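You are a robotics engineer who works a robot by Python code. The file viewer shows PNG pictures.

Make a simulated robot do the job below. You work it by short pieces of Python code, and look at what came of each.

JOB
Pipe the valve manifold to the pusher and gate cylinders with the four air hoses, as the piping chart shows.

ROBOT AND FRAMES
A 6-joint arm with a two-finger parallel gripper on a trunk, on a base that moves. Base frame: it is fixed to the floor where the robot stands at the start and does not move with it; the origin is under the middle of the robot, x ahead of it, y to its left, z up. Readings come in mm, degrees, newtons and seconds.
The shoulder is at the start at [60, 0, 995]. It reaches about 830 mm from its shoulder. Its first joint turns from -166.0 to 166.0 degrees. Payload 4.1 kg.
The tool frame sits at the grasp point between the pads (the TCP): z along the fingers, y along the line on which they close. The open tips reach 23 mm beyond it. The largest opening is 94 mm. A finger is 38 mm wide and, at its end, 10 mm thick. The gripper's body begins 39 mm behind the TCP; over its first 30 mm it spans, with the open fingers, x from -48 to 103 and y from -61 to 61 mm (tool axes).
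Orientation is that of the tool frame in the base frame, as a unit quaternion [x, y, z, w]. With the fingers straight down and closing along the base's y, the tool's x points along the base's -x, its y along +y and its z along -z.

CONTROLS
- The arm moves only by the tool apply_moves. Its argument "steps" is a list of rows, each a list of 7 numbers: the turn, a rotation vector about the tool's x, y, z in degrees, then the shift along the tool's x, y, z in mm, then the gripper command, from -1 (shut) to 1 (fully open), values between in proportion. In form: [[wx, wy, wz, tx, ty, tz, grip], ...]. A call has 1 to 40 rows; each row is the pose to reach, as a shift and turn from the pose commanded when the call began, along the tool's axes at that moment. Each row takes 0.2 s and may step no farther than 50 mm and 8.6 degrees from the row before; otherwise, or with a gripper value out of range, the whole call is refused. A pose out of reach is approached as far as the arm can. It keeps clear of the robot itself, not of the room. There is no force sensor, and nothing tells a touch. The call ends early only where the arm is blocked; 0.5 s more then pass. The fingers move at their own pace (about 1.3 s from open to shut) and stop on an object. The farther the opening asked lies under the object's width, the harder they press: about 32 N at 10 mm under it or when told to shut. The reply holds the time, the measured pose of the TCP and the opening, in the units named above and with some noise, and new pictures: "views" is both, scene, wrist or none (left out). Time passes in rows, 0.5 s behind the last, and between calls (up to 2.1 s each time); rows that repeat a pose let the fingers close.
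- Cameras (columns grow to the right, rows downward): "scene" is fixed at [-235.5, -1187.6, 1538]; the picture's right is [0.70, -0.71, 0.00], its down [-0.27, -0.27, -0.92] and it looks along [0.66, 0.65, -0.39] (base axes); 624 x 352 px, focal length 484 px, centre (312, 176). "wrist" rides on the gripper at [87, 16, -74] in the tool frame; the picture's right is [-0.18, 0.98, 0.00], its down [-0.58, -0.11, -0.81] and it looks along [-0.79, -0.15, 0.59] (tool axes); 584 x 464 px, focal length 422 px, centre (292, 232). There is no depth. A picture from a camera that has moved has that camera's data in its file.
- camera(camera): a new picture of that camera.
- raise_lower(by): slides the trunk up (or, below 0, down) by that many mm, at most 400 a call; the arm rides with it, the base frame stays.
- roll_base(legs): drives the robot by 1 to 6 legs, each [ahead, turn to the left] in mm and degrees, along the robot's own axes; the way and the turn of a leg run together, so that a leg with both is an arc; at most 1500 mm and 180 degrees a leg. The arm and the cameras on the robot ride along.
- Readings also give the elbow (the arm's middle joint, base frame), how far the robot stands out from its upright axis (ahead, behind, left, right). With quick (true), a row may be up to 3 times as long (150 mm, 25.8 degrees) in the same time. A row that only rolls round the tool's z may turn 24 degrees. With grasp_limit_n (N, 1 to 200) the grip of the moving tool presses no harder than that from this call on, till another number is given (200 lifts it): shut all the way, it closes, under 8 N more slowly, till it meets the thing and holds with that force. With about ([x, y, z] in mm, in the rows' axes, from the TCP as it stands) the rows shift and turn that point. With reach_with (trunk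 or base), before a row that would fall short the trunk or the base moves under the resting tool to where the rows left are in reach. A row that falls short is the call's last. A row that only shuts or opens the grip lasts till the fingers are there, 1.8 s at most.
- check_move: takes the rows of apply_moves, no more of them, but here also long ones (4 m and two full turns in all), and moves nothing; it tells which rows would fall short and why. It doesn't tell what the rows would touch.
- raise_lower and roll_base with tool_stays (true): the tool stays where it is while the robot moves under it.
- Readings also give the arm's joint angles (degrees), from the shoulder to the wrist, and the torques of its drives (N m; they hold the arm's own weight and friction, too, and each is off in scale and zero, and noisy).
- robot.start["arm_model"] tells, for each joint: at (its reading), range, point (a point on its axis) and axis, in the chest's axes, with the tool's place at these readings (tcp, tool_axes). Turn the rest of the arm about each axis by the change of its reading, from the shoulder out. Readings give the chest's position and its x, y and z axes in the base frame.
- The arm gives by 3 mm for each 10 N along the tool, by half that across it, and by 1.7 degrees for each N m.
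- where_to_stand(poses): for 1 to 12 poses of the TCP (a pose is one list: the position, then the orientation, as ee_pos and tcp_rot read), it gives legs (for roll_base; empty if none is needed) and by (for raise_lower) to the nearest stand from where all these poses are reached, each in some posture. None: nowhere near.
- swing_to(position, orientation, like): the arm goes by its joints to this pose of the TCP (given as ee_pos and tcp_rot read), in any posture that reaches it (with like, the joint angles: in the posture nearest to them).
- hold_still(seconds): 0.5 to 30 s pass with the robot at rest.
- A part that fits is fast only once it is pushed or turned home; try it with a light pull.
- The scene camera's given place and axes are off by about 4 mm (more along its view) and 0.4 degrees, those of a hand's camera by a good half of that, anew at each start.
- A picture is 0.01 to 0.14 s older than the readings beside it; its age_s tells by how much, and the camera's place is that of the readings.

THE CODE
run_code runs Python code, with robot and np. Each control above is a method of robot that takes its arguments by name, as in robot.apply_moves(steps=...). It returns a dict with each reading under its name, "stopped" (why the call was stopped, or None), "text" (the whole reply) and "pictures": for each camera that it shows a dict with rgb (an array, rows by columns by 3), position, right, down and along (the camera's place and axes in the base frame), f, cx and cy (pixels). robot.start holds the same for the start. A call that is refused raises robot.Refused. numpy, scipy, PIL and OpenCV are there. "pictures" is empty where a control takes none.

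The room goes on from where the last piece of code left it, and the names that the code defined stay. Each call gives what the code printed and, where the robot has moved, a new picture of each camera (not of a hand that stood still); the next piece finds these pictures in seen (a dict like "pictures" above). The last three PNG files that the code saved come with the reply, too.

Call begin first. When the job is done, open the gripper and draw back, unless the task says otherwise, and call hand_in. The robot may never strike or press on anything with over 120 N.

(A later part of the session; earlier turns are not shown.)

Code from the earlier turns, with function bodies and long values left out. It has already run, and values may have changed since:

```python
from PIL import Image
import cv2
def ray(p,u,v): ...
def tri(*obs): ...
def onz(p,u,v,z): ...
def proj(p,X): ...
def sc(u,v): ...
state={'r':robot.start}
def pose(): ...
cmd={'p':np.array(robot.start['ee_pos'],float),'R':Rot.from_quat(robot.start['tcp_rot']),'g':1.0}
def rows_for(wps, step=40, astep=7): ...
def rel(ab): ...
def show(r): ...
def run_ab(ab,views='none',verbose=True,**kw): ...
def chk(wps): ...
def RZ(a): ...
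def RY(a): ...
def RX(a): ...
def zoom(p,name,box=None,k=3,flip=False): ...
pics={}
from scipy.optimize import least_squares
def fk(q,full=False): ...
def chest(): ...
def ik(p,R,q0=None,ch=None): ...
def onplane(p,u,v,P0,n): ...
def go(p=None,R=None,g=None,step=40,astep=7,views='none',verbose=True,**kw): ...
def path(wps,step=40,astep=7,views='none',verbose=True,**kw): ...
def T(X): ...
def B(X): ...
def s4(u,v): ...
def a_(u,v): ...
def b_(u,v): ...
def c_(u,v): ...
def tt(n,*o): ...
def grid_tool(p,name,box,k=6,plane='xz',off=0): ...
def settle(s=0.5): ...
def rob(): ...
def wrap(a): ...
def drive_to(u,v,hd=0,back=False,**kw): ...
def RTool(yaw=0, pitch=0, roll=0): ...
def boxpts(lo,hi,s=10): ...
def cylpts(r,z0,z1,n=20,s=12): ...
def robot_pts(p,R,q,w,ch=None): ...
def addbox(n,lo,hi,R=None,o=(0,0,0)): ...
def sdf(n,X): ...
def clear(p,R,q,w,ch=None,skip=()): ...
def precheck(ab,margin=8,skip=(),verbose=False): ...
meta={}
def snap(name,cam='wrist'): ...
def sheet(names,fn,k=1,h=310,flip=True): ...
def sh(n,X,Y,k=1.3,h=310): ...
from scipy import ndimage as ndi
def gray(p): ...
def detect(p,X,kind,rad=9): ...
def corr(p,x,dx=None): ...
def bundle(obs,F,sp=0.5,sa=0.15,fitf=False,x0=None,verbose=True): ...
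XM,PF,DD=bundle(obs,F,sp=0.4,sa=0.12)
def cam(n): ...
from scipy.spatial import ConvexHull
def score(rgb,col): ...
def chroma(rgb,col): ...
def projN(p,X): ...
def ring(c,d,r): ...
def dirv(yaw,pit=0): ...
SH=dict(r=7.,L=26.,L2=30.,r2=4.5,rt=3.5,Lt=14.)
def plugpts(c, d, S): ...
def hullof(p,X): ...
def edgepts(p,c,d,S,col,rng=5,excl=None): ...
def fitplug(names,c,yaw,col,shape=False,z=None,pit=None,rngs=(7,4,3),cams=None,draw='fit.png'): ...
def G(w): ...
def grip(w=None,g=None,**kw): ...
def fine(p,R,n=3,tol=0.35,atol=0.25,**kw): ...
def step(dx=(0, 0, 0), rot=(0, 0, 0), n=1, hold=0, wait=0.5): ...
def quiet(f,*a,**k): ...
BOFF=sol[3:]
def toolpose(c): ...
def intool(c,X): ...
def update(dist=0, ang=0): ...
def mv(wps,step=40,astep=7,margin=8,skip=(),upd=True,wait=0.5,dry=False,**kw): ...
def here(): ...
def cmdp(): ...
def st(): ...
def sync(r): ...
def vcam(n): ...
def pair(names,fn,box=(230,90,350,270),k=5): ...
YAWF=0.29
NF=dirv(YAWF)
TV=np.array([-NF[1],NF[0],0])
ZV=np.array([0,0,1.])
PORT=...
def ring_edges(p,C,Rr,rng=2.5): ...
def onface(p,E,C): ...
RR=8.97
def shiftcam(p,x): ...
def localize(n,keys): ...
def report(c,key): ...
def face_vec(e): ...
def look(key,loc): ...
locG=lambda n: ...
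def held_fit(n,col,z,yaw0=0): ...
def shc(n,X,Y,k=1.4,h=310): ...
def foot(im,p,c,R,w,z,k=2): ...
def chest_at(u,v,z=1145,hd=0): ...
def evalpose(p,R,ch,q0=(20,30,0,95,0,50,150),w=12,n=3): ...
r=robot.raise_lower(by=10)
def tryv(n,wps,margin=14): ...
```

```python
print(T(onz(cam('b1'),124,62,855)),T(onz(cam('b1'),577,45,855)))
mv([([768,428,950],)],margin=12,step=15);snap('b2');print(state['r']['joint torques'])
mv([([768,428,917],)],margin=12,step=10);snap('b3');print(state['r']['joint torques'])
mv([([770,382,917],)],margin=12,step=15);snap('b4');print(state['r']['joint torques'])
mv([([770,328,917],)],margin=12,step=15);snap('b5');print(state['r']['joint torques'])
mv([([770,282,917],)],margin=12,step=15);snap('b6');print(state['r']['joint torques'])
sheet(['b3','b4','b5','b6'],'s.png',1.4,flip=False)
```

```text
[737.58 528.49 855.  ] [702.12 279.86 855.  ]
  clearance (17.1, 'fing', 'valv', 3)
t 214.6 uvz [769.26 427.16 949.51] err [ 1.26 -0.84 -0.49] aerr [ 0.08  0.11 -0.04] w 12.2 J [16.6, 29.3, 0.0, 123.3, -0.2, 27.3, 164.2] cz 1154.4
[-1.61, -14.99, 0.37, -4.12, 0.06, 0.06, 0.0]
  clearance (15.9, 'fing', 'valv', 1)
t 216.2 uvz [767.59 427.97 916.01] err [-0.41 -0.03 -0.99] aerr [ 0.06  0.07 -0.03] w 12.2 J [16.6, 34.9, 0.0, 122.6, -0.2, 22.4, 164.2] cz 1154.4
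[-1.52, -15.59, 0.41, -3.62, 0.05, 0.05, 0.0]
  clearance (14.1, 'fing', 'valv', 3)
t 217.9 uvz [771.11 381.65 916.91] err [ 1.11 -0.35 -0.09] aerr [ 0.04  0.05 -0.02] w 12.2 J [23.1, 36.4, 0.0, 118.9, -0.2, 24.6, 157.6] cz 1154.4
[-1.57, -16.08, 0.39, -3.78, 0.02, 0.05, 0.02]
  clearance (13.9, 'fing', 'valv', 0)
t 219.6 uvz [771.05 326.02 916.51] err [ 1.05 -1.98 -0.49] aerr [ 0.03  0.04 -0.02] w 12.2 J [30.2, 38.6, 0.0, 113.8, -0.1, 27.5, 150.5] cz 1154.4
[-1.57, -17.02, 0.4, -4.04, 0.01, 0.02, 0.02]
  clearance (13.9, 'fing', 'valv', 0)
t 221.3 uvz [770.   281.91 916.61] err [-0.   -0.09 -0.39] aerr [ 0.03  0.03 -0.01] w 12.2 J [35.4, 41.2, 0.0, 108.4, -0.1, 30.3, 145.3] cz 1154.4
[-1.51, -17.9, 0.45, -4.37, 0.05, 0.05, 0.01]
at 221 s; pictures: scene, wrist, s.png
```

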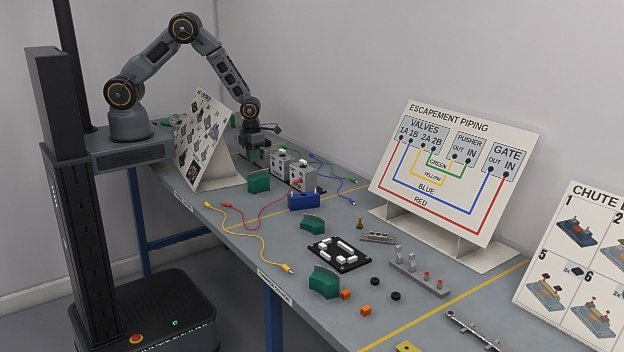

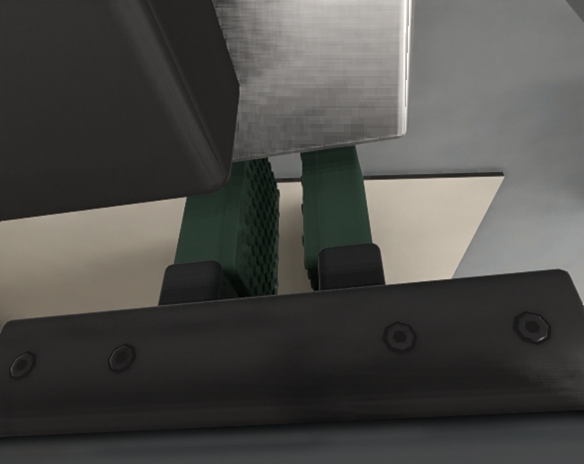

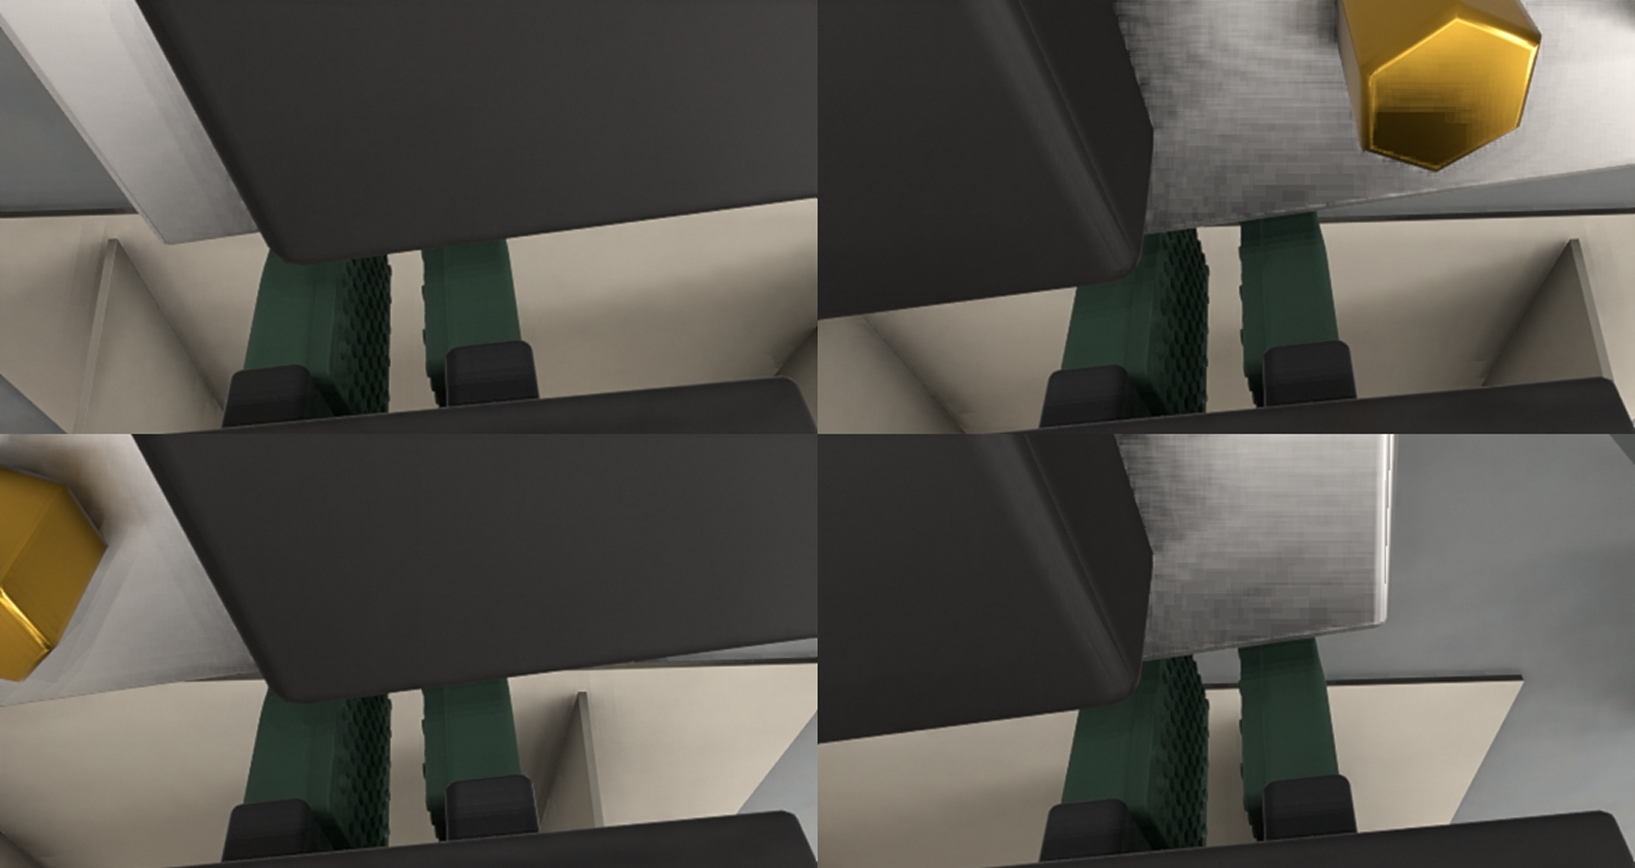

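```python
mv([([772,282,1000],),([790,282,1100],)],margin=12,step=25)
FO=np.array([804.08,355,0]);FA=np.array([NF,TV,ZV])
def Fw(X): return FO+np.asarray(X)@FA
def fib(n):
    i=np.arange(n)+.5;ph=np.arccos(1-2*i/n);th=np.pi*(1+5**.5)*i;return np.c_[np.cos(th)*np.sin(ph),np.sin(th)*np.sin(ph),np.cos(ph)]
OCT=np.array([[np.cos(a)*np.cos(b),np.sin(a)*np.cos(b),np.sin(b)] for b in np.radians([0,15,30,45,60,75]) for a in np.radians([0,15,30,45,60,75,90])]+[[0,0,1]])
SG=np.array([[i,j,k] for i in(-1,1) for j in(-1,1) for k in(-1,1)])
def rbox(lo,hi,r):
    lo,hi=np.array(lo),np.array(hi);c=(lo+hi)/2;h=(hi-lo)/2-r
    return (c+SG[:,None,:]*(h+r*OCT)[None]).reshape(-1,3)
MP=dict(fn=0.,t1A=73.,t1B=27.,t2A=-27.,t2B=-73.,zp=899.55,bn1=50.,bt0=-100.,bt1=100.,bz0=857.,bz1=934.,br=1.,
        sn0=15.,sn1=46.,a0=25.,a1=75.,b0=-75.,b1=-25.,sz=955.,sr=2.,sz0=933.,hn=30.,ht=0.,hr=7.,hz=950.,ha=0.)
MS=dict({k:3. for k in MP},fn=0.4,br=.5,sr=1.,ha=30.,zp=1.)
def shapes(M):
    a=np.radians(M['ha']+np.arange(6)*60)
    hx=np.array([[M['hn']+M['hr']*np.cos(t),M['ht']+M['hr']*np.sin(t),z] for t in a for z in (M['bz1'],M['hz'])])
    return dict(blk=Fw(rbox([M['fn'],M['bt0'],M['bz0']],[M['bn1'],M['bt1'],M['bz1']],M['br'])),
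      sa=Fw(rbox([M['sn0'],M['a0'],M['sz0']],[M['sn1'],M['a1'],M['sz']],M['sr'])),sb=Fw(rbox([M['sn0'],M['b0'],M['sz0']],[M['sn1'],M['b1'],M['sz']],M['sr'])),hx=Fw(hx))
def hull2(p,X):
    d=B(X)-p['position'];z=d@p['along'];d=d[z>3]
    if len(d)<8: return None,None
    z=d@p['along'];q=np.stack([p['cx']+p['f']*(d@p['right'])/z,p['cy']+p['f']*(d@p['down'])/z],1)
    h=ConvexHull(q);return q[h.vertices],h.equations
def drawmodel(p,M,E=None,k=1.4):
    im=cv2.resize(p['rgb'][:310],None,fx=k,fy=k,interpolation=cv2.INTER_CUBIC)
    for s,X in shapes(M).items():
        poly,_=hull2(p,X)
        if poly is not None: cv2.polylines(im,[np.clip((poly*k-.5)*8,-1e6,1e6).astype(np.int32)],True,(0,255,255),1,cv2.LINE_AA,3)
    for kk in('1A','1B','2A','2B'):
        C=Fw([M['fn'],M['t'+kk],M['zp']]);q=projN(p,B(ring(C,NF,9.)))
        if np.abs(q).max()<2000: cv2.polylines(im,[((q*k-.5)*8).astype(np.int32)],True,(255,0,255),1,cv2.LINE_AA,3)
    if E:
        for e in E.values():
            for q in e: cv2.circle(im,(int(q[0]*k),int(q[1]*k)),1,(255,0,0),-1)
    return im
def grid(ims,fn,nc=2):
    while len(ims)%nc: ims.append(np.zeros_like(ims[0]))
    Image.fromarray(np.vstack([np.hstack(ims[i:i+nc]) for i in range(0,len(ims),nc)])).save(fn)
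grid([drawmodel(cam(n),MP) for n in ['w1','w2','w3','w5','b3','b4']],'s.png')
```

```text
clearance (13.8, 'fing', 'valv', 0)
t 224.0 uvz [ 788.34  283.34 1101.21] err [-1.66  1.34  1.21] aerr [ 0.02  0.03 -0.01] w 12.2 J [34.0, 21.3, 0.0, 101.9, -0.1, 56.7, 146.6] cz 1154.4
at 224 s; pictures: scene, wrist, s.png
```

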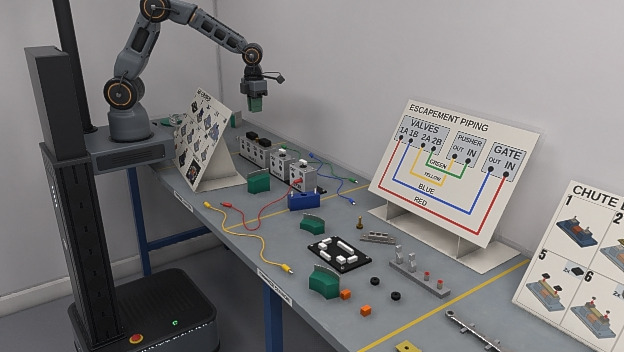

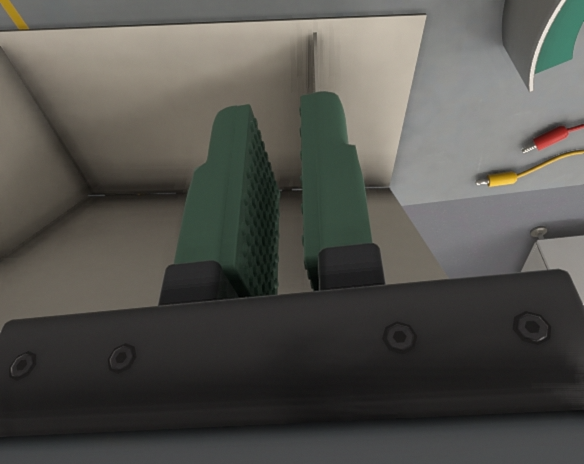

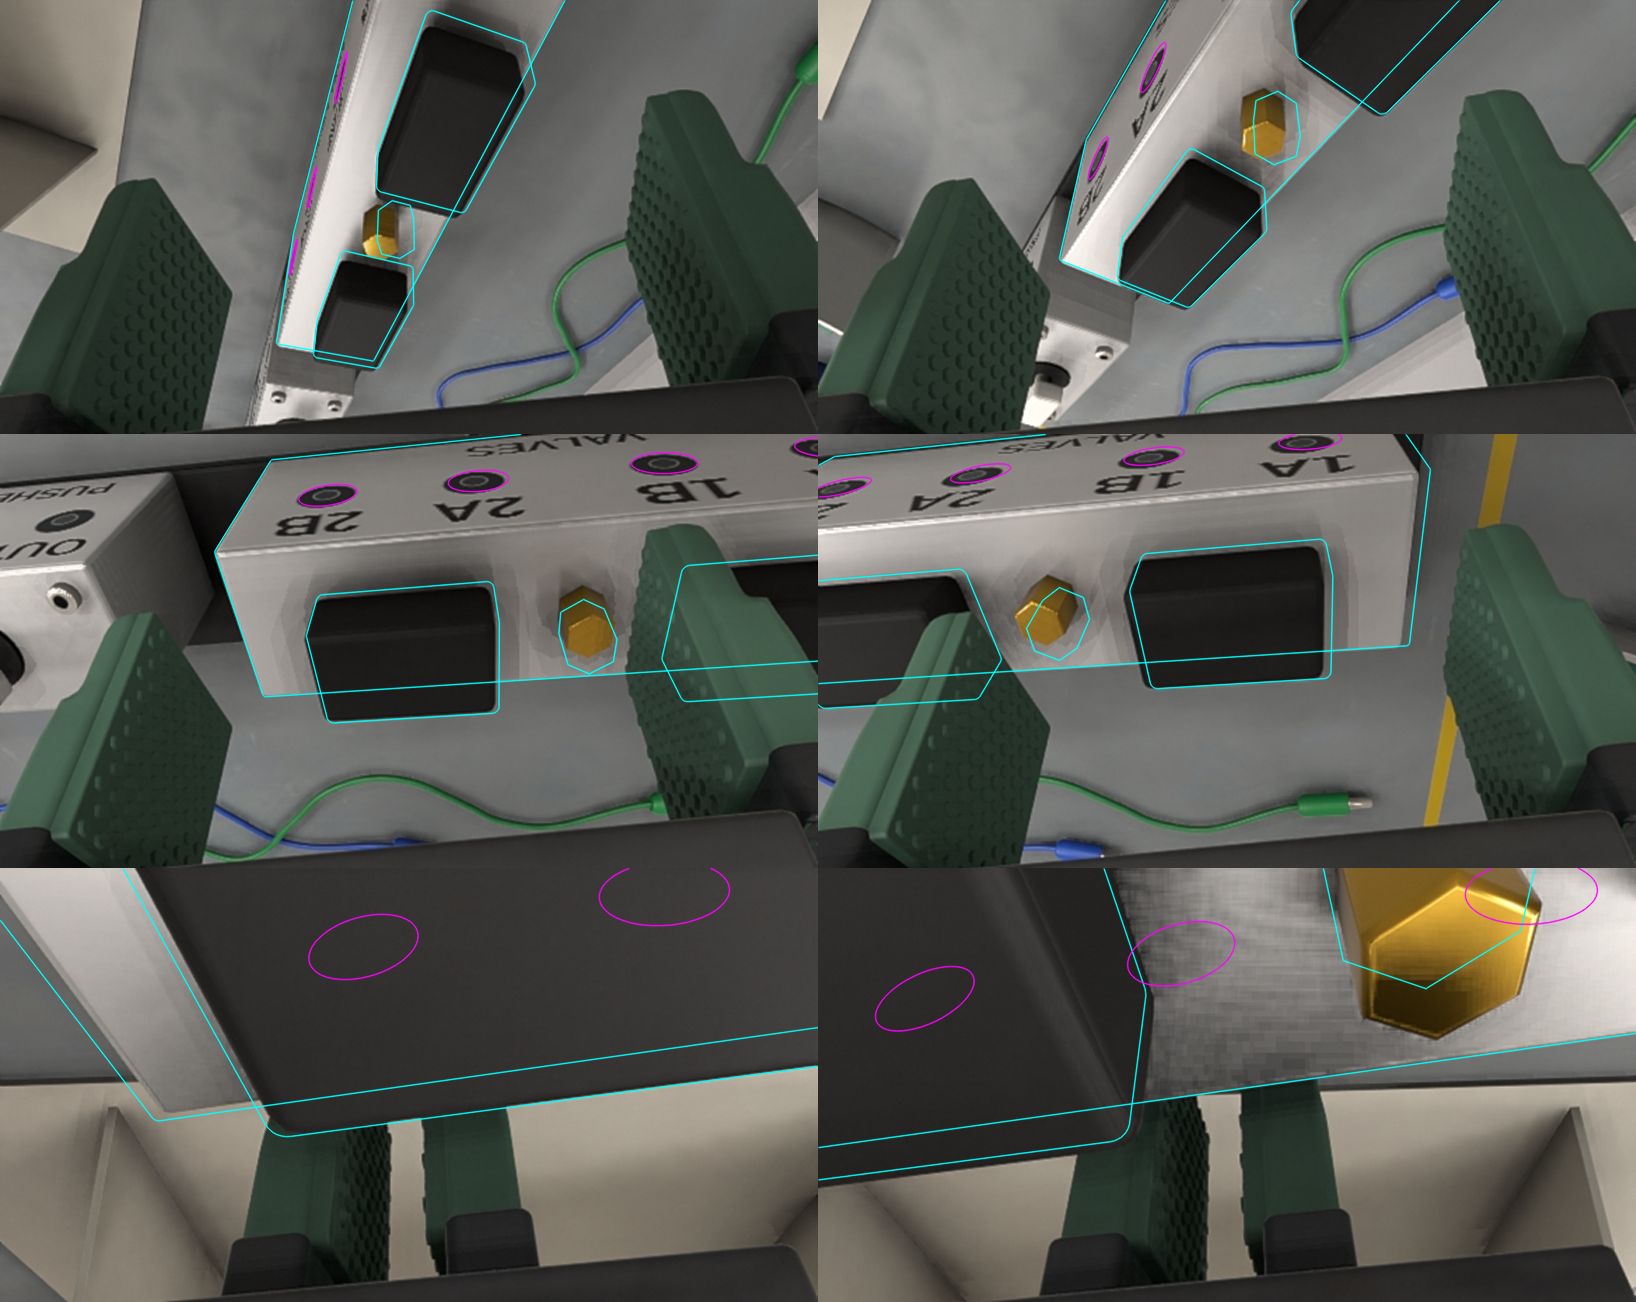

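```python
def BODYV(u): return 318-(u/584)*50-6   # picture rows below this show the gripper body
def shape_edges(p,M,rng,front):
    SHP=shapes(M);H={};out={};f=p['rgb'].astype(np.float32)
    for s,X in SHP.items():
        d=B(X)-p['position'];ok=np.nonzero(d@p['along']>3)[0]
        if len(ok)<8: continue
        q=projN(p,B(X[ok]));h=ConvexHull(q);H[s]=(ok[h.vertices],q[h.vertices],h.equations)
    for s,(idx,poly,eq) in H.items():
        res=[];cen=poly.mean(0)
        for i in range(len(poly)):
            a,b=poly[i],poly[(i+1)%len(poly)];L=np.linalg.norm(b-a)
            if L<8: continue
            t=(b-a)/L;n=np.array([t[1],-t[0]]);n*=np.sign(n@(a-cen))
            for sdist in np.arange(3,min(L,4000)-2,6.):
                q=a+t*sdist
                if not(3<q[0]<581 and 3<q[1]<BODYV(q[0])-4): continue
                if any((H[o][2][:,:2]@q+H[o][2][:,2]).max()<rng+3 for o in H if o!=s and o!='blk'): continue
                ts=np.arange(-rng-2,rng+2.01,.5);Ls=q+np.outer(ts,n)
                if Ls.min()<1 or Ls[:,0].max()>583: continue
                v=np.mean([np.stack([ndi.map_coordinates(f[...,c],[Ls[:,1]-.5+o*t[1],Ls[:,0]-.5+o*t[0]],order=1,mode='nearest') for c in range(3)],1) for o in(-1.5,0,1.5)],0)
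                grn=(v[:,1]-(v[:,0]+v[:,2])/2).max()>9 and s!='hx'
                if grn and (front or s!='blk'): continue
                if s=='hx': sig=-(v[:,0]-v[:,2]);thr=6
                elif s=='blk': sig=None;thr=3
                else: sig=v.mean(1);thr=5
                if sig is None: g=np.linalg.norm(ndi.gaussian_filter1d(v,1.2,axis=0,order=1),axis=1)/1.7
                else: g=ndi.gaussian_filter1d(sig,1.2,order=1)
                g[:3]=0;g[-3:]=0;j=np.argmax(g)
                if g[j]<thr*.6 or j<4 or j>len(g)-5: continue
                if s in('sa','sb') and v[max(0,j-6):j-2].mean()>80: continue
                den=g[j-1]-2*g[j]+g[j+1];o=0.5*(g[j-1]-g[j+1])/den if den<0 else 0
                e=q+n*(ts[j]+o*.5);res.append([e[0],e[1],idx[i],idx[(i+1)%len(poly)]])
        out[s]=np.array(res).reshape(-1,4)
    return out
def edge_res(p,SHP,E):
    r=[]
    for s,e in E.items():
        if not len(e): continue
        a=projN(p,B(SHP[s][e[:,2].astype(int)]));b=projN(p,B(SHP[s][e[:,3].astype(int)]));t=b-a;t/=np.linalg.norm(t,axis=1)[:,None]
        d=e[:,:2]-a;dep=((B(SHP[s][e[:,2].astype(int)])+B(SHP[s][e[:,3].astype(int)]))/2-p['position'])@p['along']
        sig=np.sqrt(0.5**2+(0.15*p['f']/np.maximum(dep,25))**2)*(1.6 if s=='blk' else 1)
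        r.append((d[:,0]*t[:,1]-d[:,1]*t[:,0])/sig)
    return np.concatenate(r) if r else np.zeros(0)
VN=['c3','w1','w2','w3','w4','w5','w6','b3','b4','b5','b6']
VX={n:np.zeros(6) for n in VN}
MP.update(hn=25.,a0=26,a1=74,b0=-74,b1=-26,sn0=15.5,sn1=45)
def vports(M): return {k:Fw([M['fn'],M['t'+k],M['zp']]) for k in('1A','1B','2A','2B')}
def fitmodel(rng,rrng,names):
    keys=list(MP);M0=dict(MP);data={}
    for n in names:
        p=shiftcam(cam(n),VX[n]);front=n[0]!='b'
        sc_=1 if front else 2.5
        E=shape_edges(p,MP,rng*sc_,front);RG={};SC=[]
        if front and n!='w1':
            for k,C in {**vports(MP),'PO':PORT['PO'],'PI':PORT['PI']}.items():
                e=ring_edges(p,C,RR,rrng)
                if len(e)>15: RG[k]=e[::2]
        if front:
            for k in('pFR','pBR','pFL','pBL'):
                c=detect(p,PF[k],'screw',rad=5)
                if c is not None: SC.append((k,c))
        data[n]=(E,RG,SC)
    def f(z):
        M=dict(zip(keys,z[:len(keys)]));SHP=shapes(M);PP={**vports(M),**PORT};r=[(z[:len(keys)]-[MPRI[k] for k in keys])/[MS[k] for k in keys]]
        for i,n in enumerate(names):
            x=z[len(keys)+6*i:][:6];p=shiftcam(CAMS[n],x);E,RG,SC=data[n]
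            r+=[edge_res(p,SHP,E),x[:3]/0.9*2,x[3:]/0.13*2]
            for k,e in RG.items(): r.append((np.linalg.norm(onface(p,e,PP[k]),axis=1)-RR)/0.3)
            for k,c in SC: r.append((proj(p,B(PF[k]))-c)/0.3)
        return np.concatenate(r)
    s=least_squares(f,np.r_[[MP[k] for k in keys],np.ravel([VX[n] for n in names])],loss='cauchy',f_scale=2.0,max_nfev=15)
    MP.update(zip(keys,s.x[:len(keys)]))
    for i,n in enumerate(names): VX[n]=s.x[len(keys)+6*i:][:6]
    print('med',np.median(np.abs(s.fun)).round(2),len(s.fun));return data
CAMS={n:cam(n) for n in VN};MPRI=dict(MP)
import time;t0=time.time()
data=fitmodel(7,4,VN[:7]);data=fitmodel(3,2.5,VN[:7]);print({k:round(float(v),2) for k,v in MP.items()},time.time()-t0)
for n in VN[:7]: print(n,VX[n],{k:len(e) for k,e in data[n][1].items()},len(data[n][2]))
grid([drawmodel(shiftcam(cam(n),VX[n]),MP,data[n][0]) for n in ['w1','w2','w3','w5','w6','c3']],'s.png')
```

```text
med 0.41 1367
med 0.18 1825
{'fn': -0.03, 't1A': 71.31, 't1B': 26.28, 't2A': -28.79, 't2B': -73.85, 'zp': 899.76, 'bn1': 49.76, 'bt0': -100.59, 'bt1': 98.17, 'bz0': 857.73, 'bz1': 933.87, 'br': 1.44, 'sn0': 15.26, 'sn1': 44.88, 'a0': 24.05, 'a1': 73.77, 'b0': -76.05, 'b1': -26.4, 'sz': 955.53, 'sr': 2.68, 'sz0': 933.86, 'hn': 25.08, 'ht': -1.13, 'hr': 6.52, 'hz': 949.58, 'ha': -0.12} 14.19840931892395
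c3 [-0.22  0.16  0.27  0.1   0.02  0.04] {'1B': 11, '2A': 35, '2B': 35, 'PO': 36, 'PI': 36} 4
w1 [0.5  2.13 0.09 0.03 0.22 0.01] {} 1
w2 [-0.39 -0.49 -1.44 -0.02  0.01  0.06] {'2A': 35, '2B': 31} 1
w3 [ 0.03 -0.55 -0.3   0.04  0.07  0.09] {'1A': 12, '1B': 36, '2A': 36, '2B': 36, 'PO': 36} 1
w4 [ 0.4   0.85 -0.07 -0.02  0.07  0.01] {'1A': 14, '1B': 36, '2A': 36, '2B': 36} 0
w5 [-0.17  0.7  -0.54  0.06  0.12  0.04] {'1A': 26, '1B': 36, '2A': 36, '2B': 23} 0
w6 [-1.13  0.28 -0.22  0.08 -0.02  0.16] {'1B': 12, '2B': 36, 'PO': 36, 'PI': 22} 3
at 224 s; pictures: s.png
```

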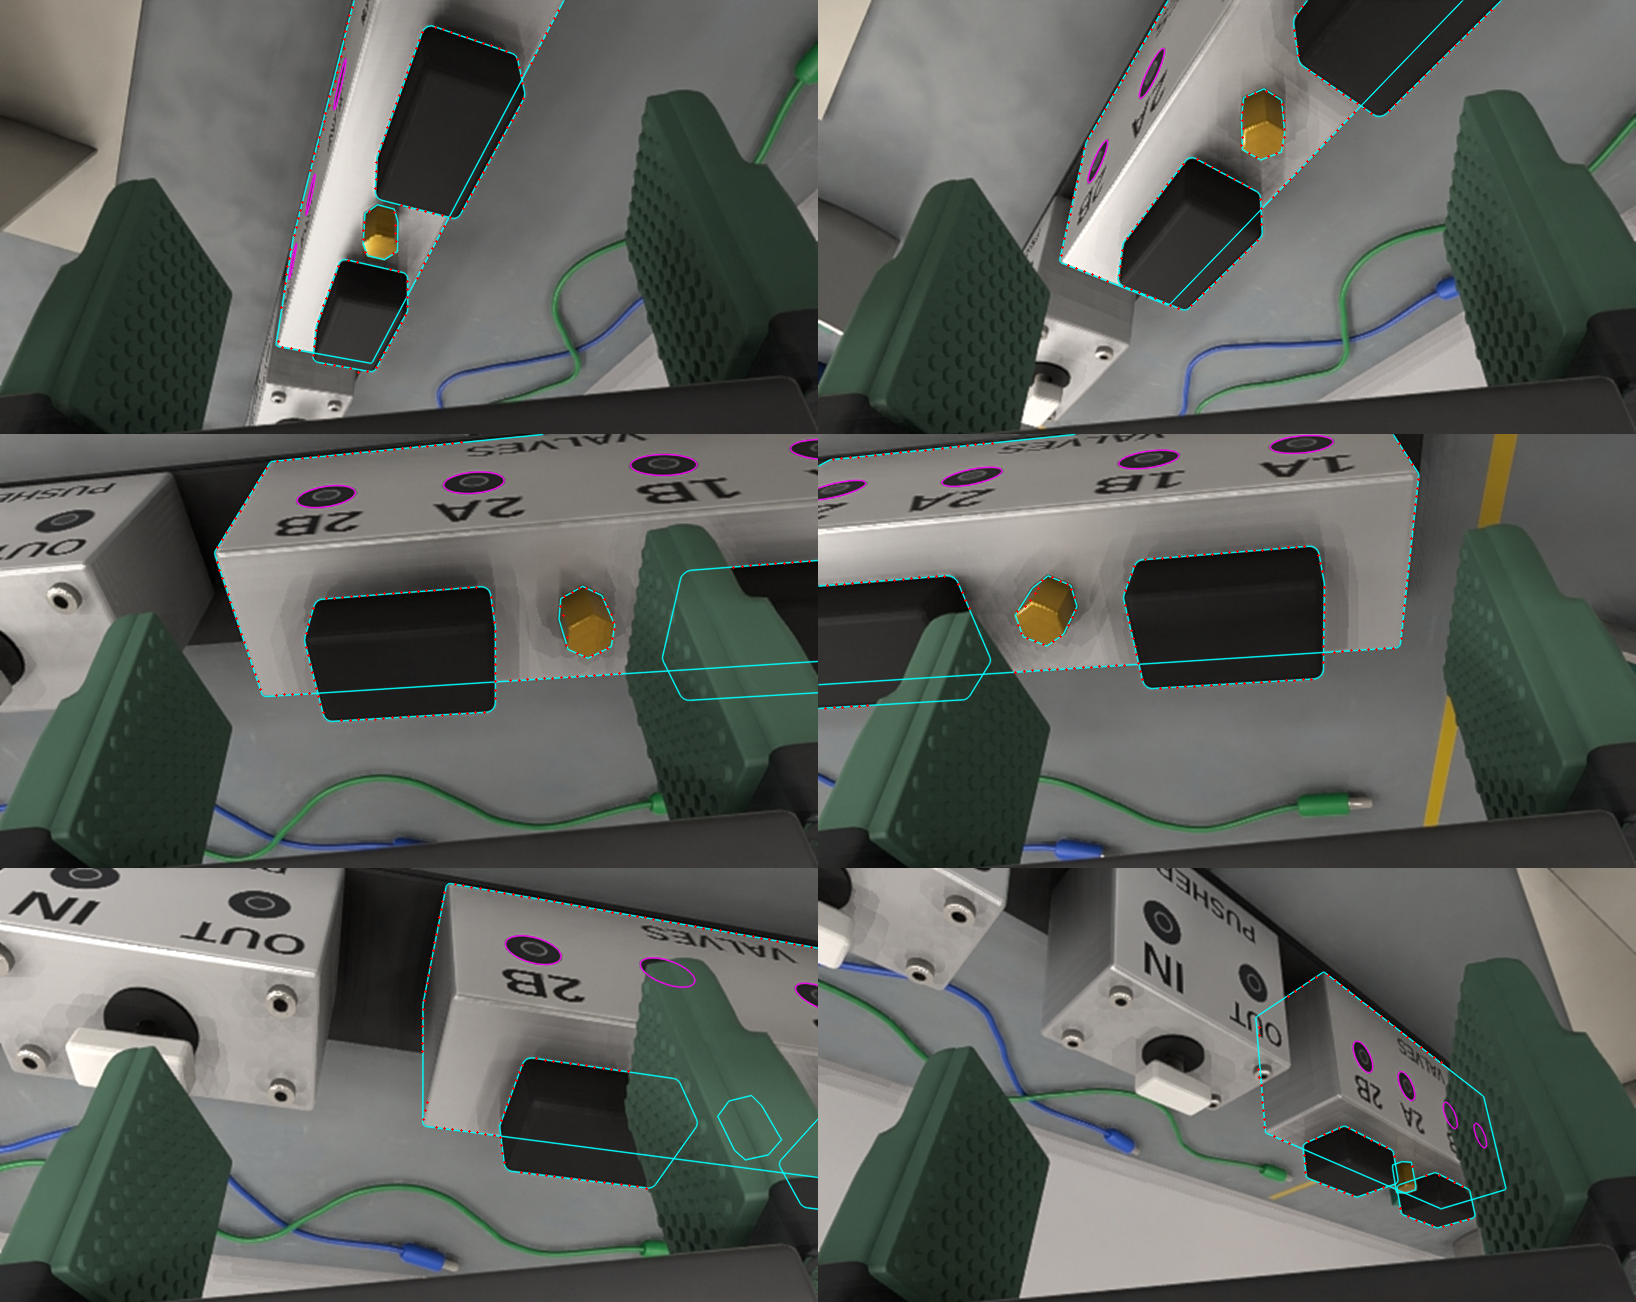

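```python
def locB(n,verbose=True,x0=None,rngs=(22,10,5)):
    p0=cam(n);x=np.zeros(6) if x0 is None else x0;SHP=shapes(MP)
    for rng in rngs:
        E=shape_edges(shiftcam(p0,x),MP,rng,False)
        f=lambda x:np.r_[edge_res(shiftcam(p0,x),SHP,E),x[:3]/0.9*2,x[3:]/0.13*2]
        s=least_squares(f,x,loss='soft_l1' if rng>15 else 'cauchy',f_scale=1.5);x=s.x
    sd=np.sqrt(np.diag(np.linalg.inv(s.jac.T@s.jac)))*2
    if verbose: print('  locB',{k:len(e) for k,e in E.items()},'shift',x,'sd',sd[:3],'med',np.median(np.abs(s.fun[:-6])).round(2))
    LAST.update(x=x,E=E);return shiftcam(p0,x)
LAST={}
for n in VN[7:]:
    locB(n);VX[n]=LAST['x']
data=fitmodel(2.5,2.5,VN);print({k:round(float(v),2) for k,v in MP.items()})
ims=[]
for n in VN[7:]:
    c=locB(n);ims.append(drawmodel(c,MP,LAST['E']));print(toolpose(c)[0],T(meta[n]['ee_pos'])+BOFF)
grid(ims,'s.png')
PORT.update(vports(MP));print(PORT)
```

```text
locB {'blk': 39, 'sa': 74, 'sb': 0, 'hx': 0} shift [-0.31 -0.63 -0.32  0.31  0.04  0.04] sd [0.73 0.28 0.7 ] med 0.06
  locB {'blk': 57, 'sa': 57, 'sb': 0, 'hx': 45} shift [ 1.54  0.4  -1.09  0.01  1.33 -0.03] sd [0.27 0.15 0.2 ] med 0.35
  locB {'blk': 29, 'sa': 0, 'sb': 64, 'hx': 37} shift [ 1.27 -0.67  0.09  0.85  0.02  0.02] sd [0.26 0.22 0.34] med 0.49
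  locB {'blk': 48, 'sa': 0, 'sb': 56, 'hx': 0} shift [ 1.25  0.17 -0.06  0.    0.98 -0.  ] sd [0.39 0.17 0.29] med 0.16
med 0.19 2348
{'fn': -0.05, 't1A': 71.25, 't1B': 26.24, 't2A': -28.8, 't2B': -73.84, 'zp': 899.79, 'bn1': 50.05, 'bt0': -100.78, 'bt1': 98.32, 'bz0': 857.34, 'bz1': 933.8, 'br': 2.09, 'sn0': 15.15, 'sn1': 44.73, 'a0': 23.98, 'a1': 73.68, 'b0': -76.06, 'b1': -26.36, 'sz': 955.7, 'sr': 2.71, 'sz0': 933.98, 'hn': 24.95, 'ht': -1.24, 'hr': 6.57, 'hz': 949.67, 'ha': -0.96}
  locB {'blk': 37, 'sa': 75, 'sb': 0, 'hx': 0} shift [-0.37 -0.52 -0.11 -0.    0.01  0.01] sd [0.54 0.26 0.51] med 0.06
[767.72 427.14 915.68] [767.59 427.97 916.01]
  locB {'blk': 58, 'sa': 57, 'sb': 0, 'hx': 43} shift [ 0.47 -0.01 -0.32 -0.    0.06 -0.3 ] sd [0.21 0.2  0.17] med 0.35
[770.45 381.59 916.36] [771.11 381.65 916.91]
  locB {'blk': 30, 'sa': 0, 'sb': 73, 'hx': 36} shift [ 0.76 -0.01  0.31  0.02 -0.01 -0.01] sd [0.26 0.17 0.28] med 0.29
[770.44 326.16 917.07] [771.05 326.02 916.51]
  locB {'blk': 47, 'sa': 0, 'sb': 57, 'hx': 0} shift [ 0.59 -0.03  0.64 -0.01  0.01 -0.  ] sd [0.31 0.17 0.28] med 0.15
[770.52 281.38 917.15] [770.   281.91 916.61]
{'GI': array([805.8 ,  16.1 , 899.55]), 'GO': array([805.55,  66.1 , 899.55]), 'PI': array([805.15, 146.1 , 899.55]), 'PO': array([804.9 , 196.1 , 899.55]), '1A': array([803.67, 426.25, 899.79]), '1B': array([803.9 , 381.24, 899.79]), '2A': array([804.17, 326.2 , 899.79]), '2B': array([804.4 , 281.16, 899.79])}
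at 224 s; pictures: s.png
```

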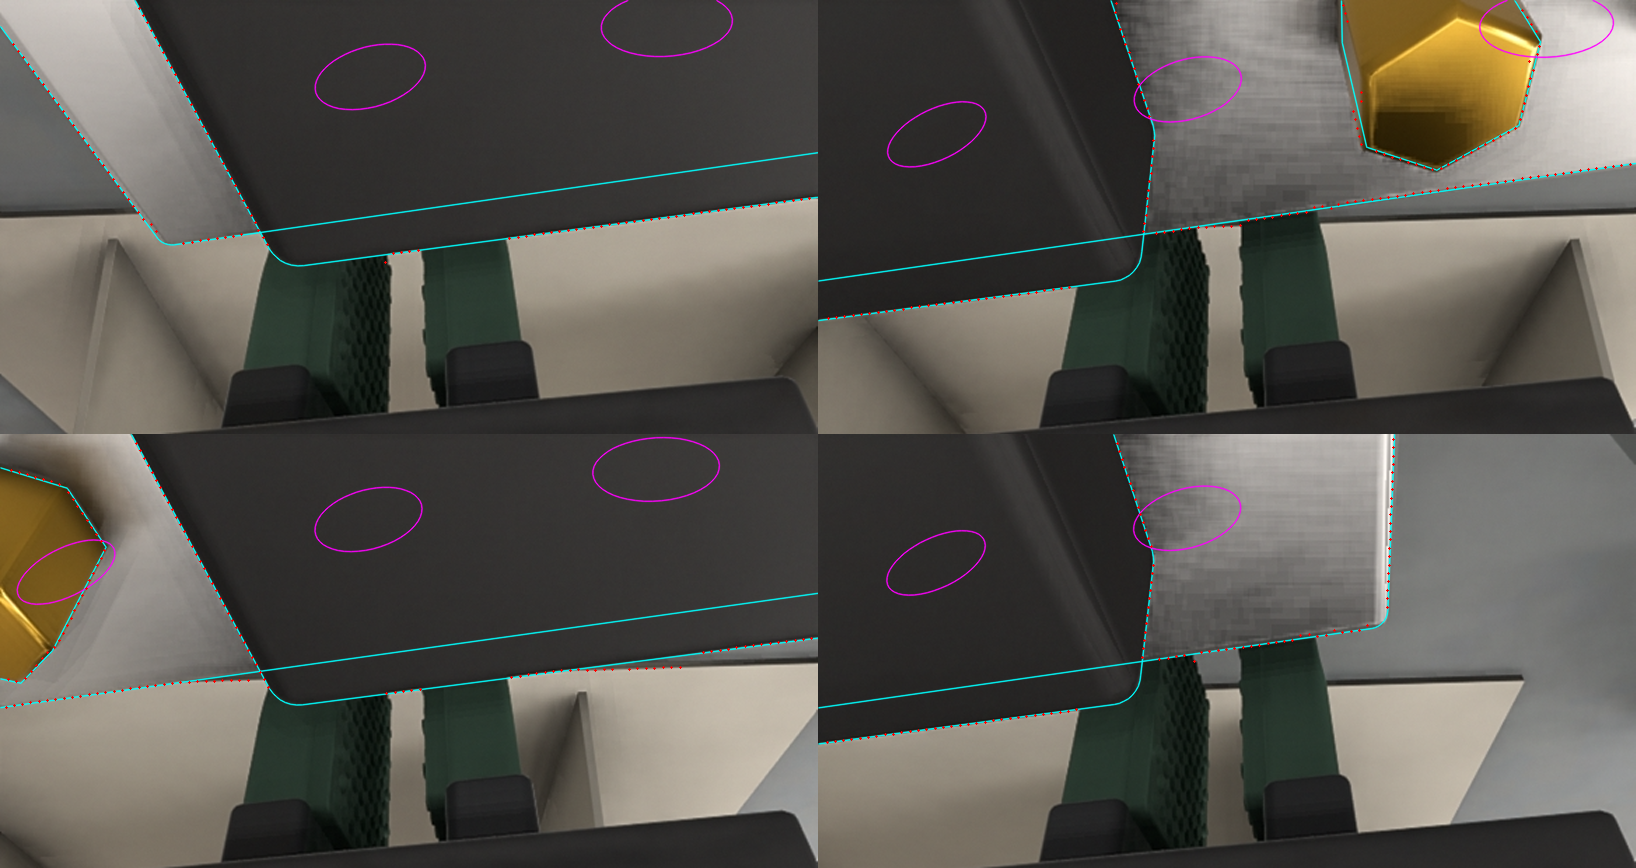

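```python
def rob_(r,c=1.5): return np.sign(r)*c*np.sqrt(np.log1p((r/c)**2))
def locB(n,verbose=True,x0=None,rngs=(24,10,5)):
    p0=cam(n);x=np.zeros(6) if x0 is None else x0;SHP=shapes(MP)
    for rng in rngs:
        E=shape_edges(shiftcam(p0,x),MP,rng,False)
        f=lambda x:np.r_[rob_(edge_res(shiftcam(p0,x),SHP,E),3 if rng>15 else 1.0),x[:3]/0.9*2,x[3:]/0.13*2]
        s=least_squares(f,x);x=s.x
    sd=np.sqrt(np.diag(np.linalg.inv(s.jac.T@s.jac)))*2
    if verbose: print('  locB',{k:len(e) for k,e in E.items()},'shift',x,'sd',sd[:3],'med',np.median(np.abs(s.fun[:-6])).round(2))
    LAST.update(x=x,E=E);return shiftcam(p0,x)
for n in VN[7:]: print(toolpose(locB(n))[0])
def seedplug(n,tipuv,rearuv):
    a=T(onz(cam(n),*tipuv,858));b=T(onz(cam(n),*rearuv,858));d=a-b;yaw=np.degrees(np.arctan2(d[1],d[0]))
    return (a+b)/2+dirv(yaw)*(39.5/2-12),yaw
c,yw=seedplug('f5',(376,58),(324,96));print(c,yw)
xr=fitplug(['f4','f5'],c,yw,'red',pit=0)
mv([([790,200,1200],RTool(-140)),([640,60,1180],RTool(-75),G(34)),([560,50,1050],RTool(-60))],margin=15)
pg=xr[:3]-dirv(xr[3])*22
mv([([pg[0],pg[1],930],RTool(xr[3]-180))],margin=12,step=25);snap('r9')
x9=fitplug(['r9'],xr[:3],xr[3],'red',z=858,pit=0,draw='b.png')
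```

```text
locB {'blk': 37, 'sa': 75, 'sb': 0, 'hx': 0} shift [-0.38 -0.52 -0.11 -0.01  0.01  0.02] sd [0.48 0.24 0.45] med 0.06
[767.71 427.14 915.67]
  locB {'blk': 58, 'sa': 56, 'sb': 0, 'hx': 42} shift [ 0.51  0.14 -0.3  -0.08  0.07 -0.11] sd [0.18 0.14 0.16] med 0.39
[770.44 381.37 916.35]
  locB {'blk': 29, 'sa': 0, 'sb': 74, 'hx': 36} shift [ 0.73 -0.01  0.32  0.02 -0.01 -0.02] sd [0.24 0.16 0.26] med 0.15
[770.42 326.16 917.07]
  locB {'blk': 47, 'sa': 0, 'sb': 57, 'hx': 0} shift [ 0.55 -0.02  0.59 -0.01  0.01  0.  ] sd [0.28 0.17 0.26] med 0.16
[770.48 281.39 917.09]
[551.24  80.04 858.  ] 121.43901811157089
red front [552.27  78.96 856.04] yaw,pitch [121.17  -0.  ] shape [ 6.2 24.2 27.5  4.6] n 164 med 0.48
  clearance (74.7, 'fing', 'board', 10)
t 229.0 uvz [ 560.51   49.47 1046.41] err [ 0.51 -0.53 -3.59] aerr [0.   0.   0.22] w 34.2 J [73.5, 34.4, 0.0, 91.6, -0.2, 54.0, -12.1] cz 1154.4
  clearance (54.8, 'fing', 'table', 4)
t 231.0 uvz [561.37  60.31 930.61] err [-2.29  0.17  0.61] aerr [ 0.07  0.09 -0.01] w 34.2 J [73.1, 45.9, 0.0, 94.9, -0.2, 39.3, -12.9] cz 1154.4
red front [551.47  80.34 858.  ] yaw,pitch [121.66  -0.  ] shape [ 6.24 24.2  27.5   4.6 ] n 114 med 0.18
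at 231 s; pictures: scene, wrist, fit.png, b.png
```

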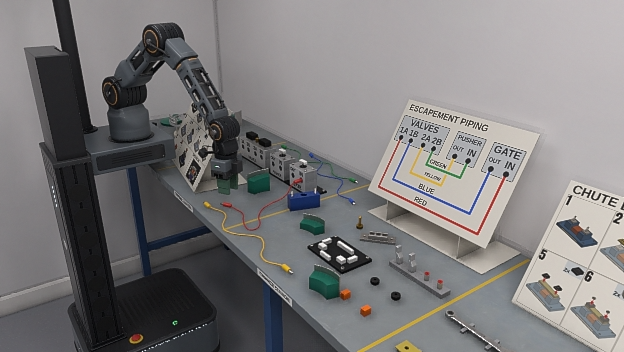

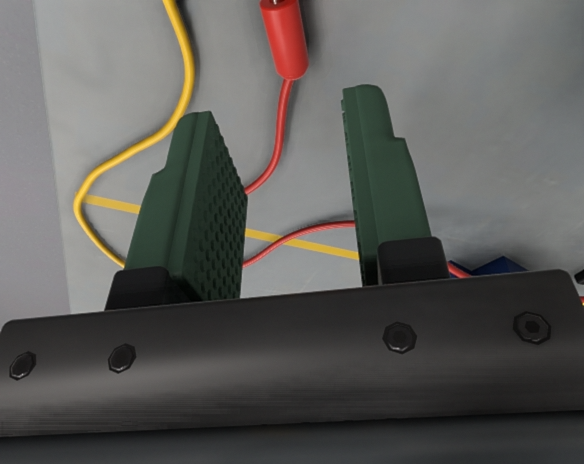

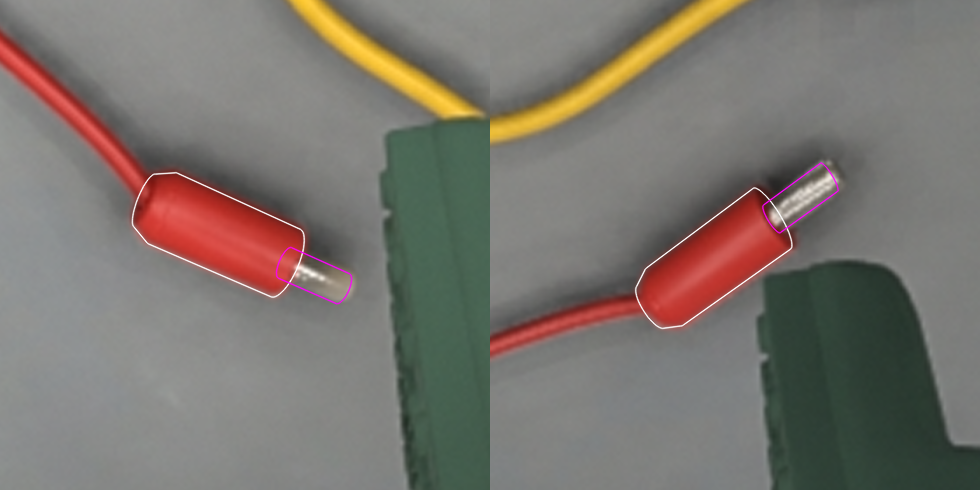

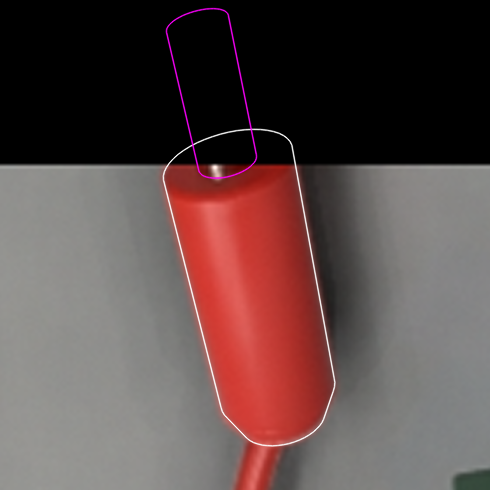

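```python
c=localize('k0',['GI','GO'])
x=fitplug(['k0'],PORT['GI'].copy(),0.3,'red',pit=0,cams=[c],draw='a.png',rngs=(4,3));print(x[:3]-PORT['GI'])
x=fitplug(['k0'],PORT['GI'].copy(),0.3,'red',pit=0,z=899.55,shape=True,cams=[c],draw=None,rngs=(4,3));print(x[:3]-PORT['GI'])
def measure_tool(col,opt,guess,name='m',draw=None,rngs=(8,4,3),z=None):
    snap(name)
    x=quiet(fitplug,[name],guess[:3],guess[3],col,pit=0,z=z,rngs=rngs,cams=[vcam(name)],draw=draw);return x[:4]
def virt(X,yaw):
    p,R=toolpose(cam('m0'));t=R.inv().apply(X-p);d=R.inv().apply(dirv(yaw));return np.array([-t[0],t[1],-t[2],np.degrees(np.arctan2(d[1],-d[0]))])
def vstep(dv,dyaw=0,n=1):
    # dv in the virtual frame (x toward the view, y left, z up)
    step(T(cmd['R'].apply([-dv[0],dv[1],-dv[2]])),rot=(0,0,-dyaw),n=n)
def approach(col,opt,front,yaw,off=22.,zt=18.0):
    s=1 if opt=='A' else -1;y0=0 if opt=='A' else 180
    snap('m0');g=virt(np.array(front),yaw);g[3]=y0+wrap(g[3]-y0)
    for zz in (32,21.5,zt):
        dyaw=g[3]-y0;Rz=RZ(dyaw);tgt=np.array([s*off,0,-zz]);dv=g[:3]-Rz.apply(tgt)
        vstep(dv,dyaw,n=max(1,int(np.linalg.norm(dv)/8)+1))
        g=measure_tool(col,opt,np.r_[tgt,y0],draw='fit.png');print('  plug in hand',g,'TCP',here(),toolpose(cam('m'))[0],'tau',state['r']['joint torques'])
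        update()
    return g
g=approach('red','B',x9[:3],x9[3],zt=18.3)
```

```text
loc {'GI': 28, 'GO': 72} shift [-0.48  0.43 -0.71  0.01 -0.09 -0.01] sd [0.24 0.3  0.25] res 0.052
red front [803.93  16.29 900.87] yaw,pitch [0.18 0.  ] shape [ 6.2 24.2 27.5  4.6] n 145 med 0.13
[-1.87  0.19  1.32]
red front [805.49  16.05 899.55] yaw,pitch [0.18 0.  ] shape [ 6.3  24.56 27.94  4.61] n 145 med 0.15
[-0.31 -0.05  0.  ]
  plug in hand [-23.32   0.14 -31.62 179.9 ] TCP [562.22  60.66 890.11] [562.73  59.11 890.95] tau [-1.49, -20.22, 0.35, -4.87, 0.07, 0.12, -0.01]
  plug in hand [-21.86  -0.35 -22.09 179.99] TCP [563.52  61.92 881.51] [562.48  61.5  880.91] tau [-1.42, -19.59, 0.39, -4.95, 0.05, 0.11, -0.01]
  plug in hand [-21.8   -0.34 -19.19 179.99] TCP [561.79  61.91 877.21] [561.99  61.71 876.96] tau [-1.51, -20.06, 0.39, -4.7, 0.04, 0.12, -0.01]
at 235 s; pictures: scene, wrist, a.png, fit.png
```

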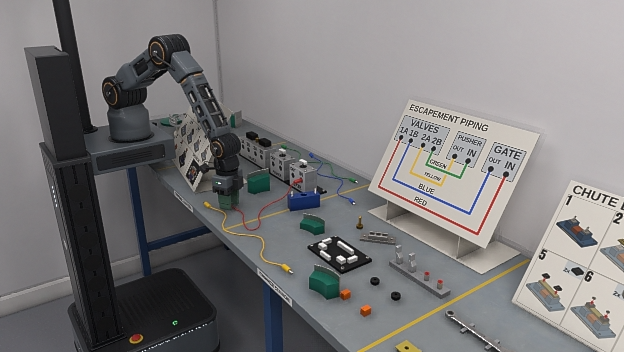

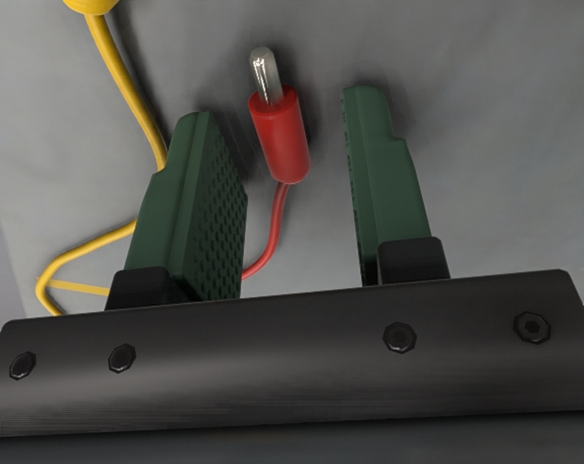

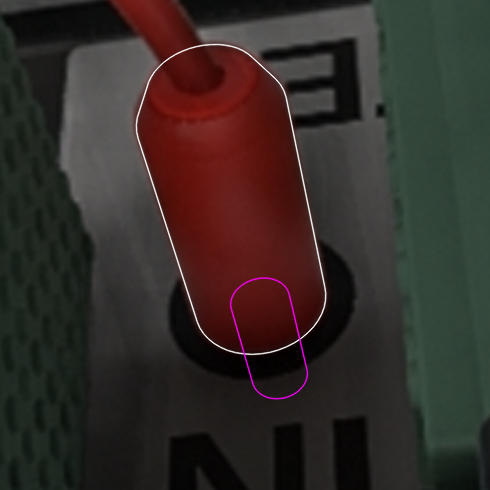

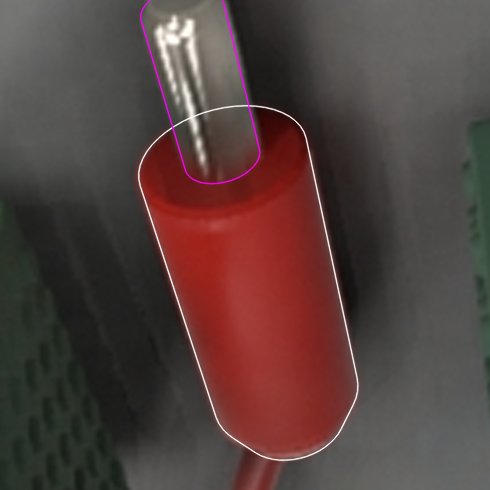

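```python
SH.update(r=6.26,L=24.45,L2=27.8,r2=4.6)
g=measure_tool('red','B',g);print(g)
vstep(np.array([0,-0.3,-1.6]));g=measure_tool('red','B',g);print(g,here(),toolpose(cam('m'))[0],state['r']['joint torques'])
grip(g=-1)
g1=measure_tool('red','B',g,'h0',rngs=(4,3),draw='a.png');print(g1,here(),toolpose(cam('h0'))[0])
c=cmdp();mv([([c[0],c[1],920],)],step=10,margin=-3)
g2=measure_tool('red','B',g1,'h1',rngs=(4,3),draw='b.png');print(g2)
pair(['m','h0','h1'],'c.png',box=(225,30,345,210),k=4)
```

```text
[-21.24  -0.5  -20.   179.99]
[-20.46  -0.03 -17.76 179.99] [562.14  62.78 875.01] [560.68  61.18 874.88] [-1.52, -20.14, 0.36, -4.75, 0.04, 0.12, -0.01]
grip 11.3
[-20.82  -0.31 -18.   180.24] [562.16  62.69 874.91] [561.81  62.14 876.37]
  clearance (8.7, 'fing', 'table', 0)
t 239.6 uvz [561.64  62.18 920.31] err [-0.32  0.91  0.31] aerr [0.07 0.1  0.1 ] w 11.3 J [73.1, 47.0, 0.0, 95.0, -0.2, 38.1, -13.1] cz 1154.4
[-20.5   -0.4  -18.4  180.39]
at 240 s; pictures: scene, wrist, a.png, b.png, c.png
```

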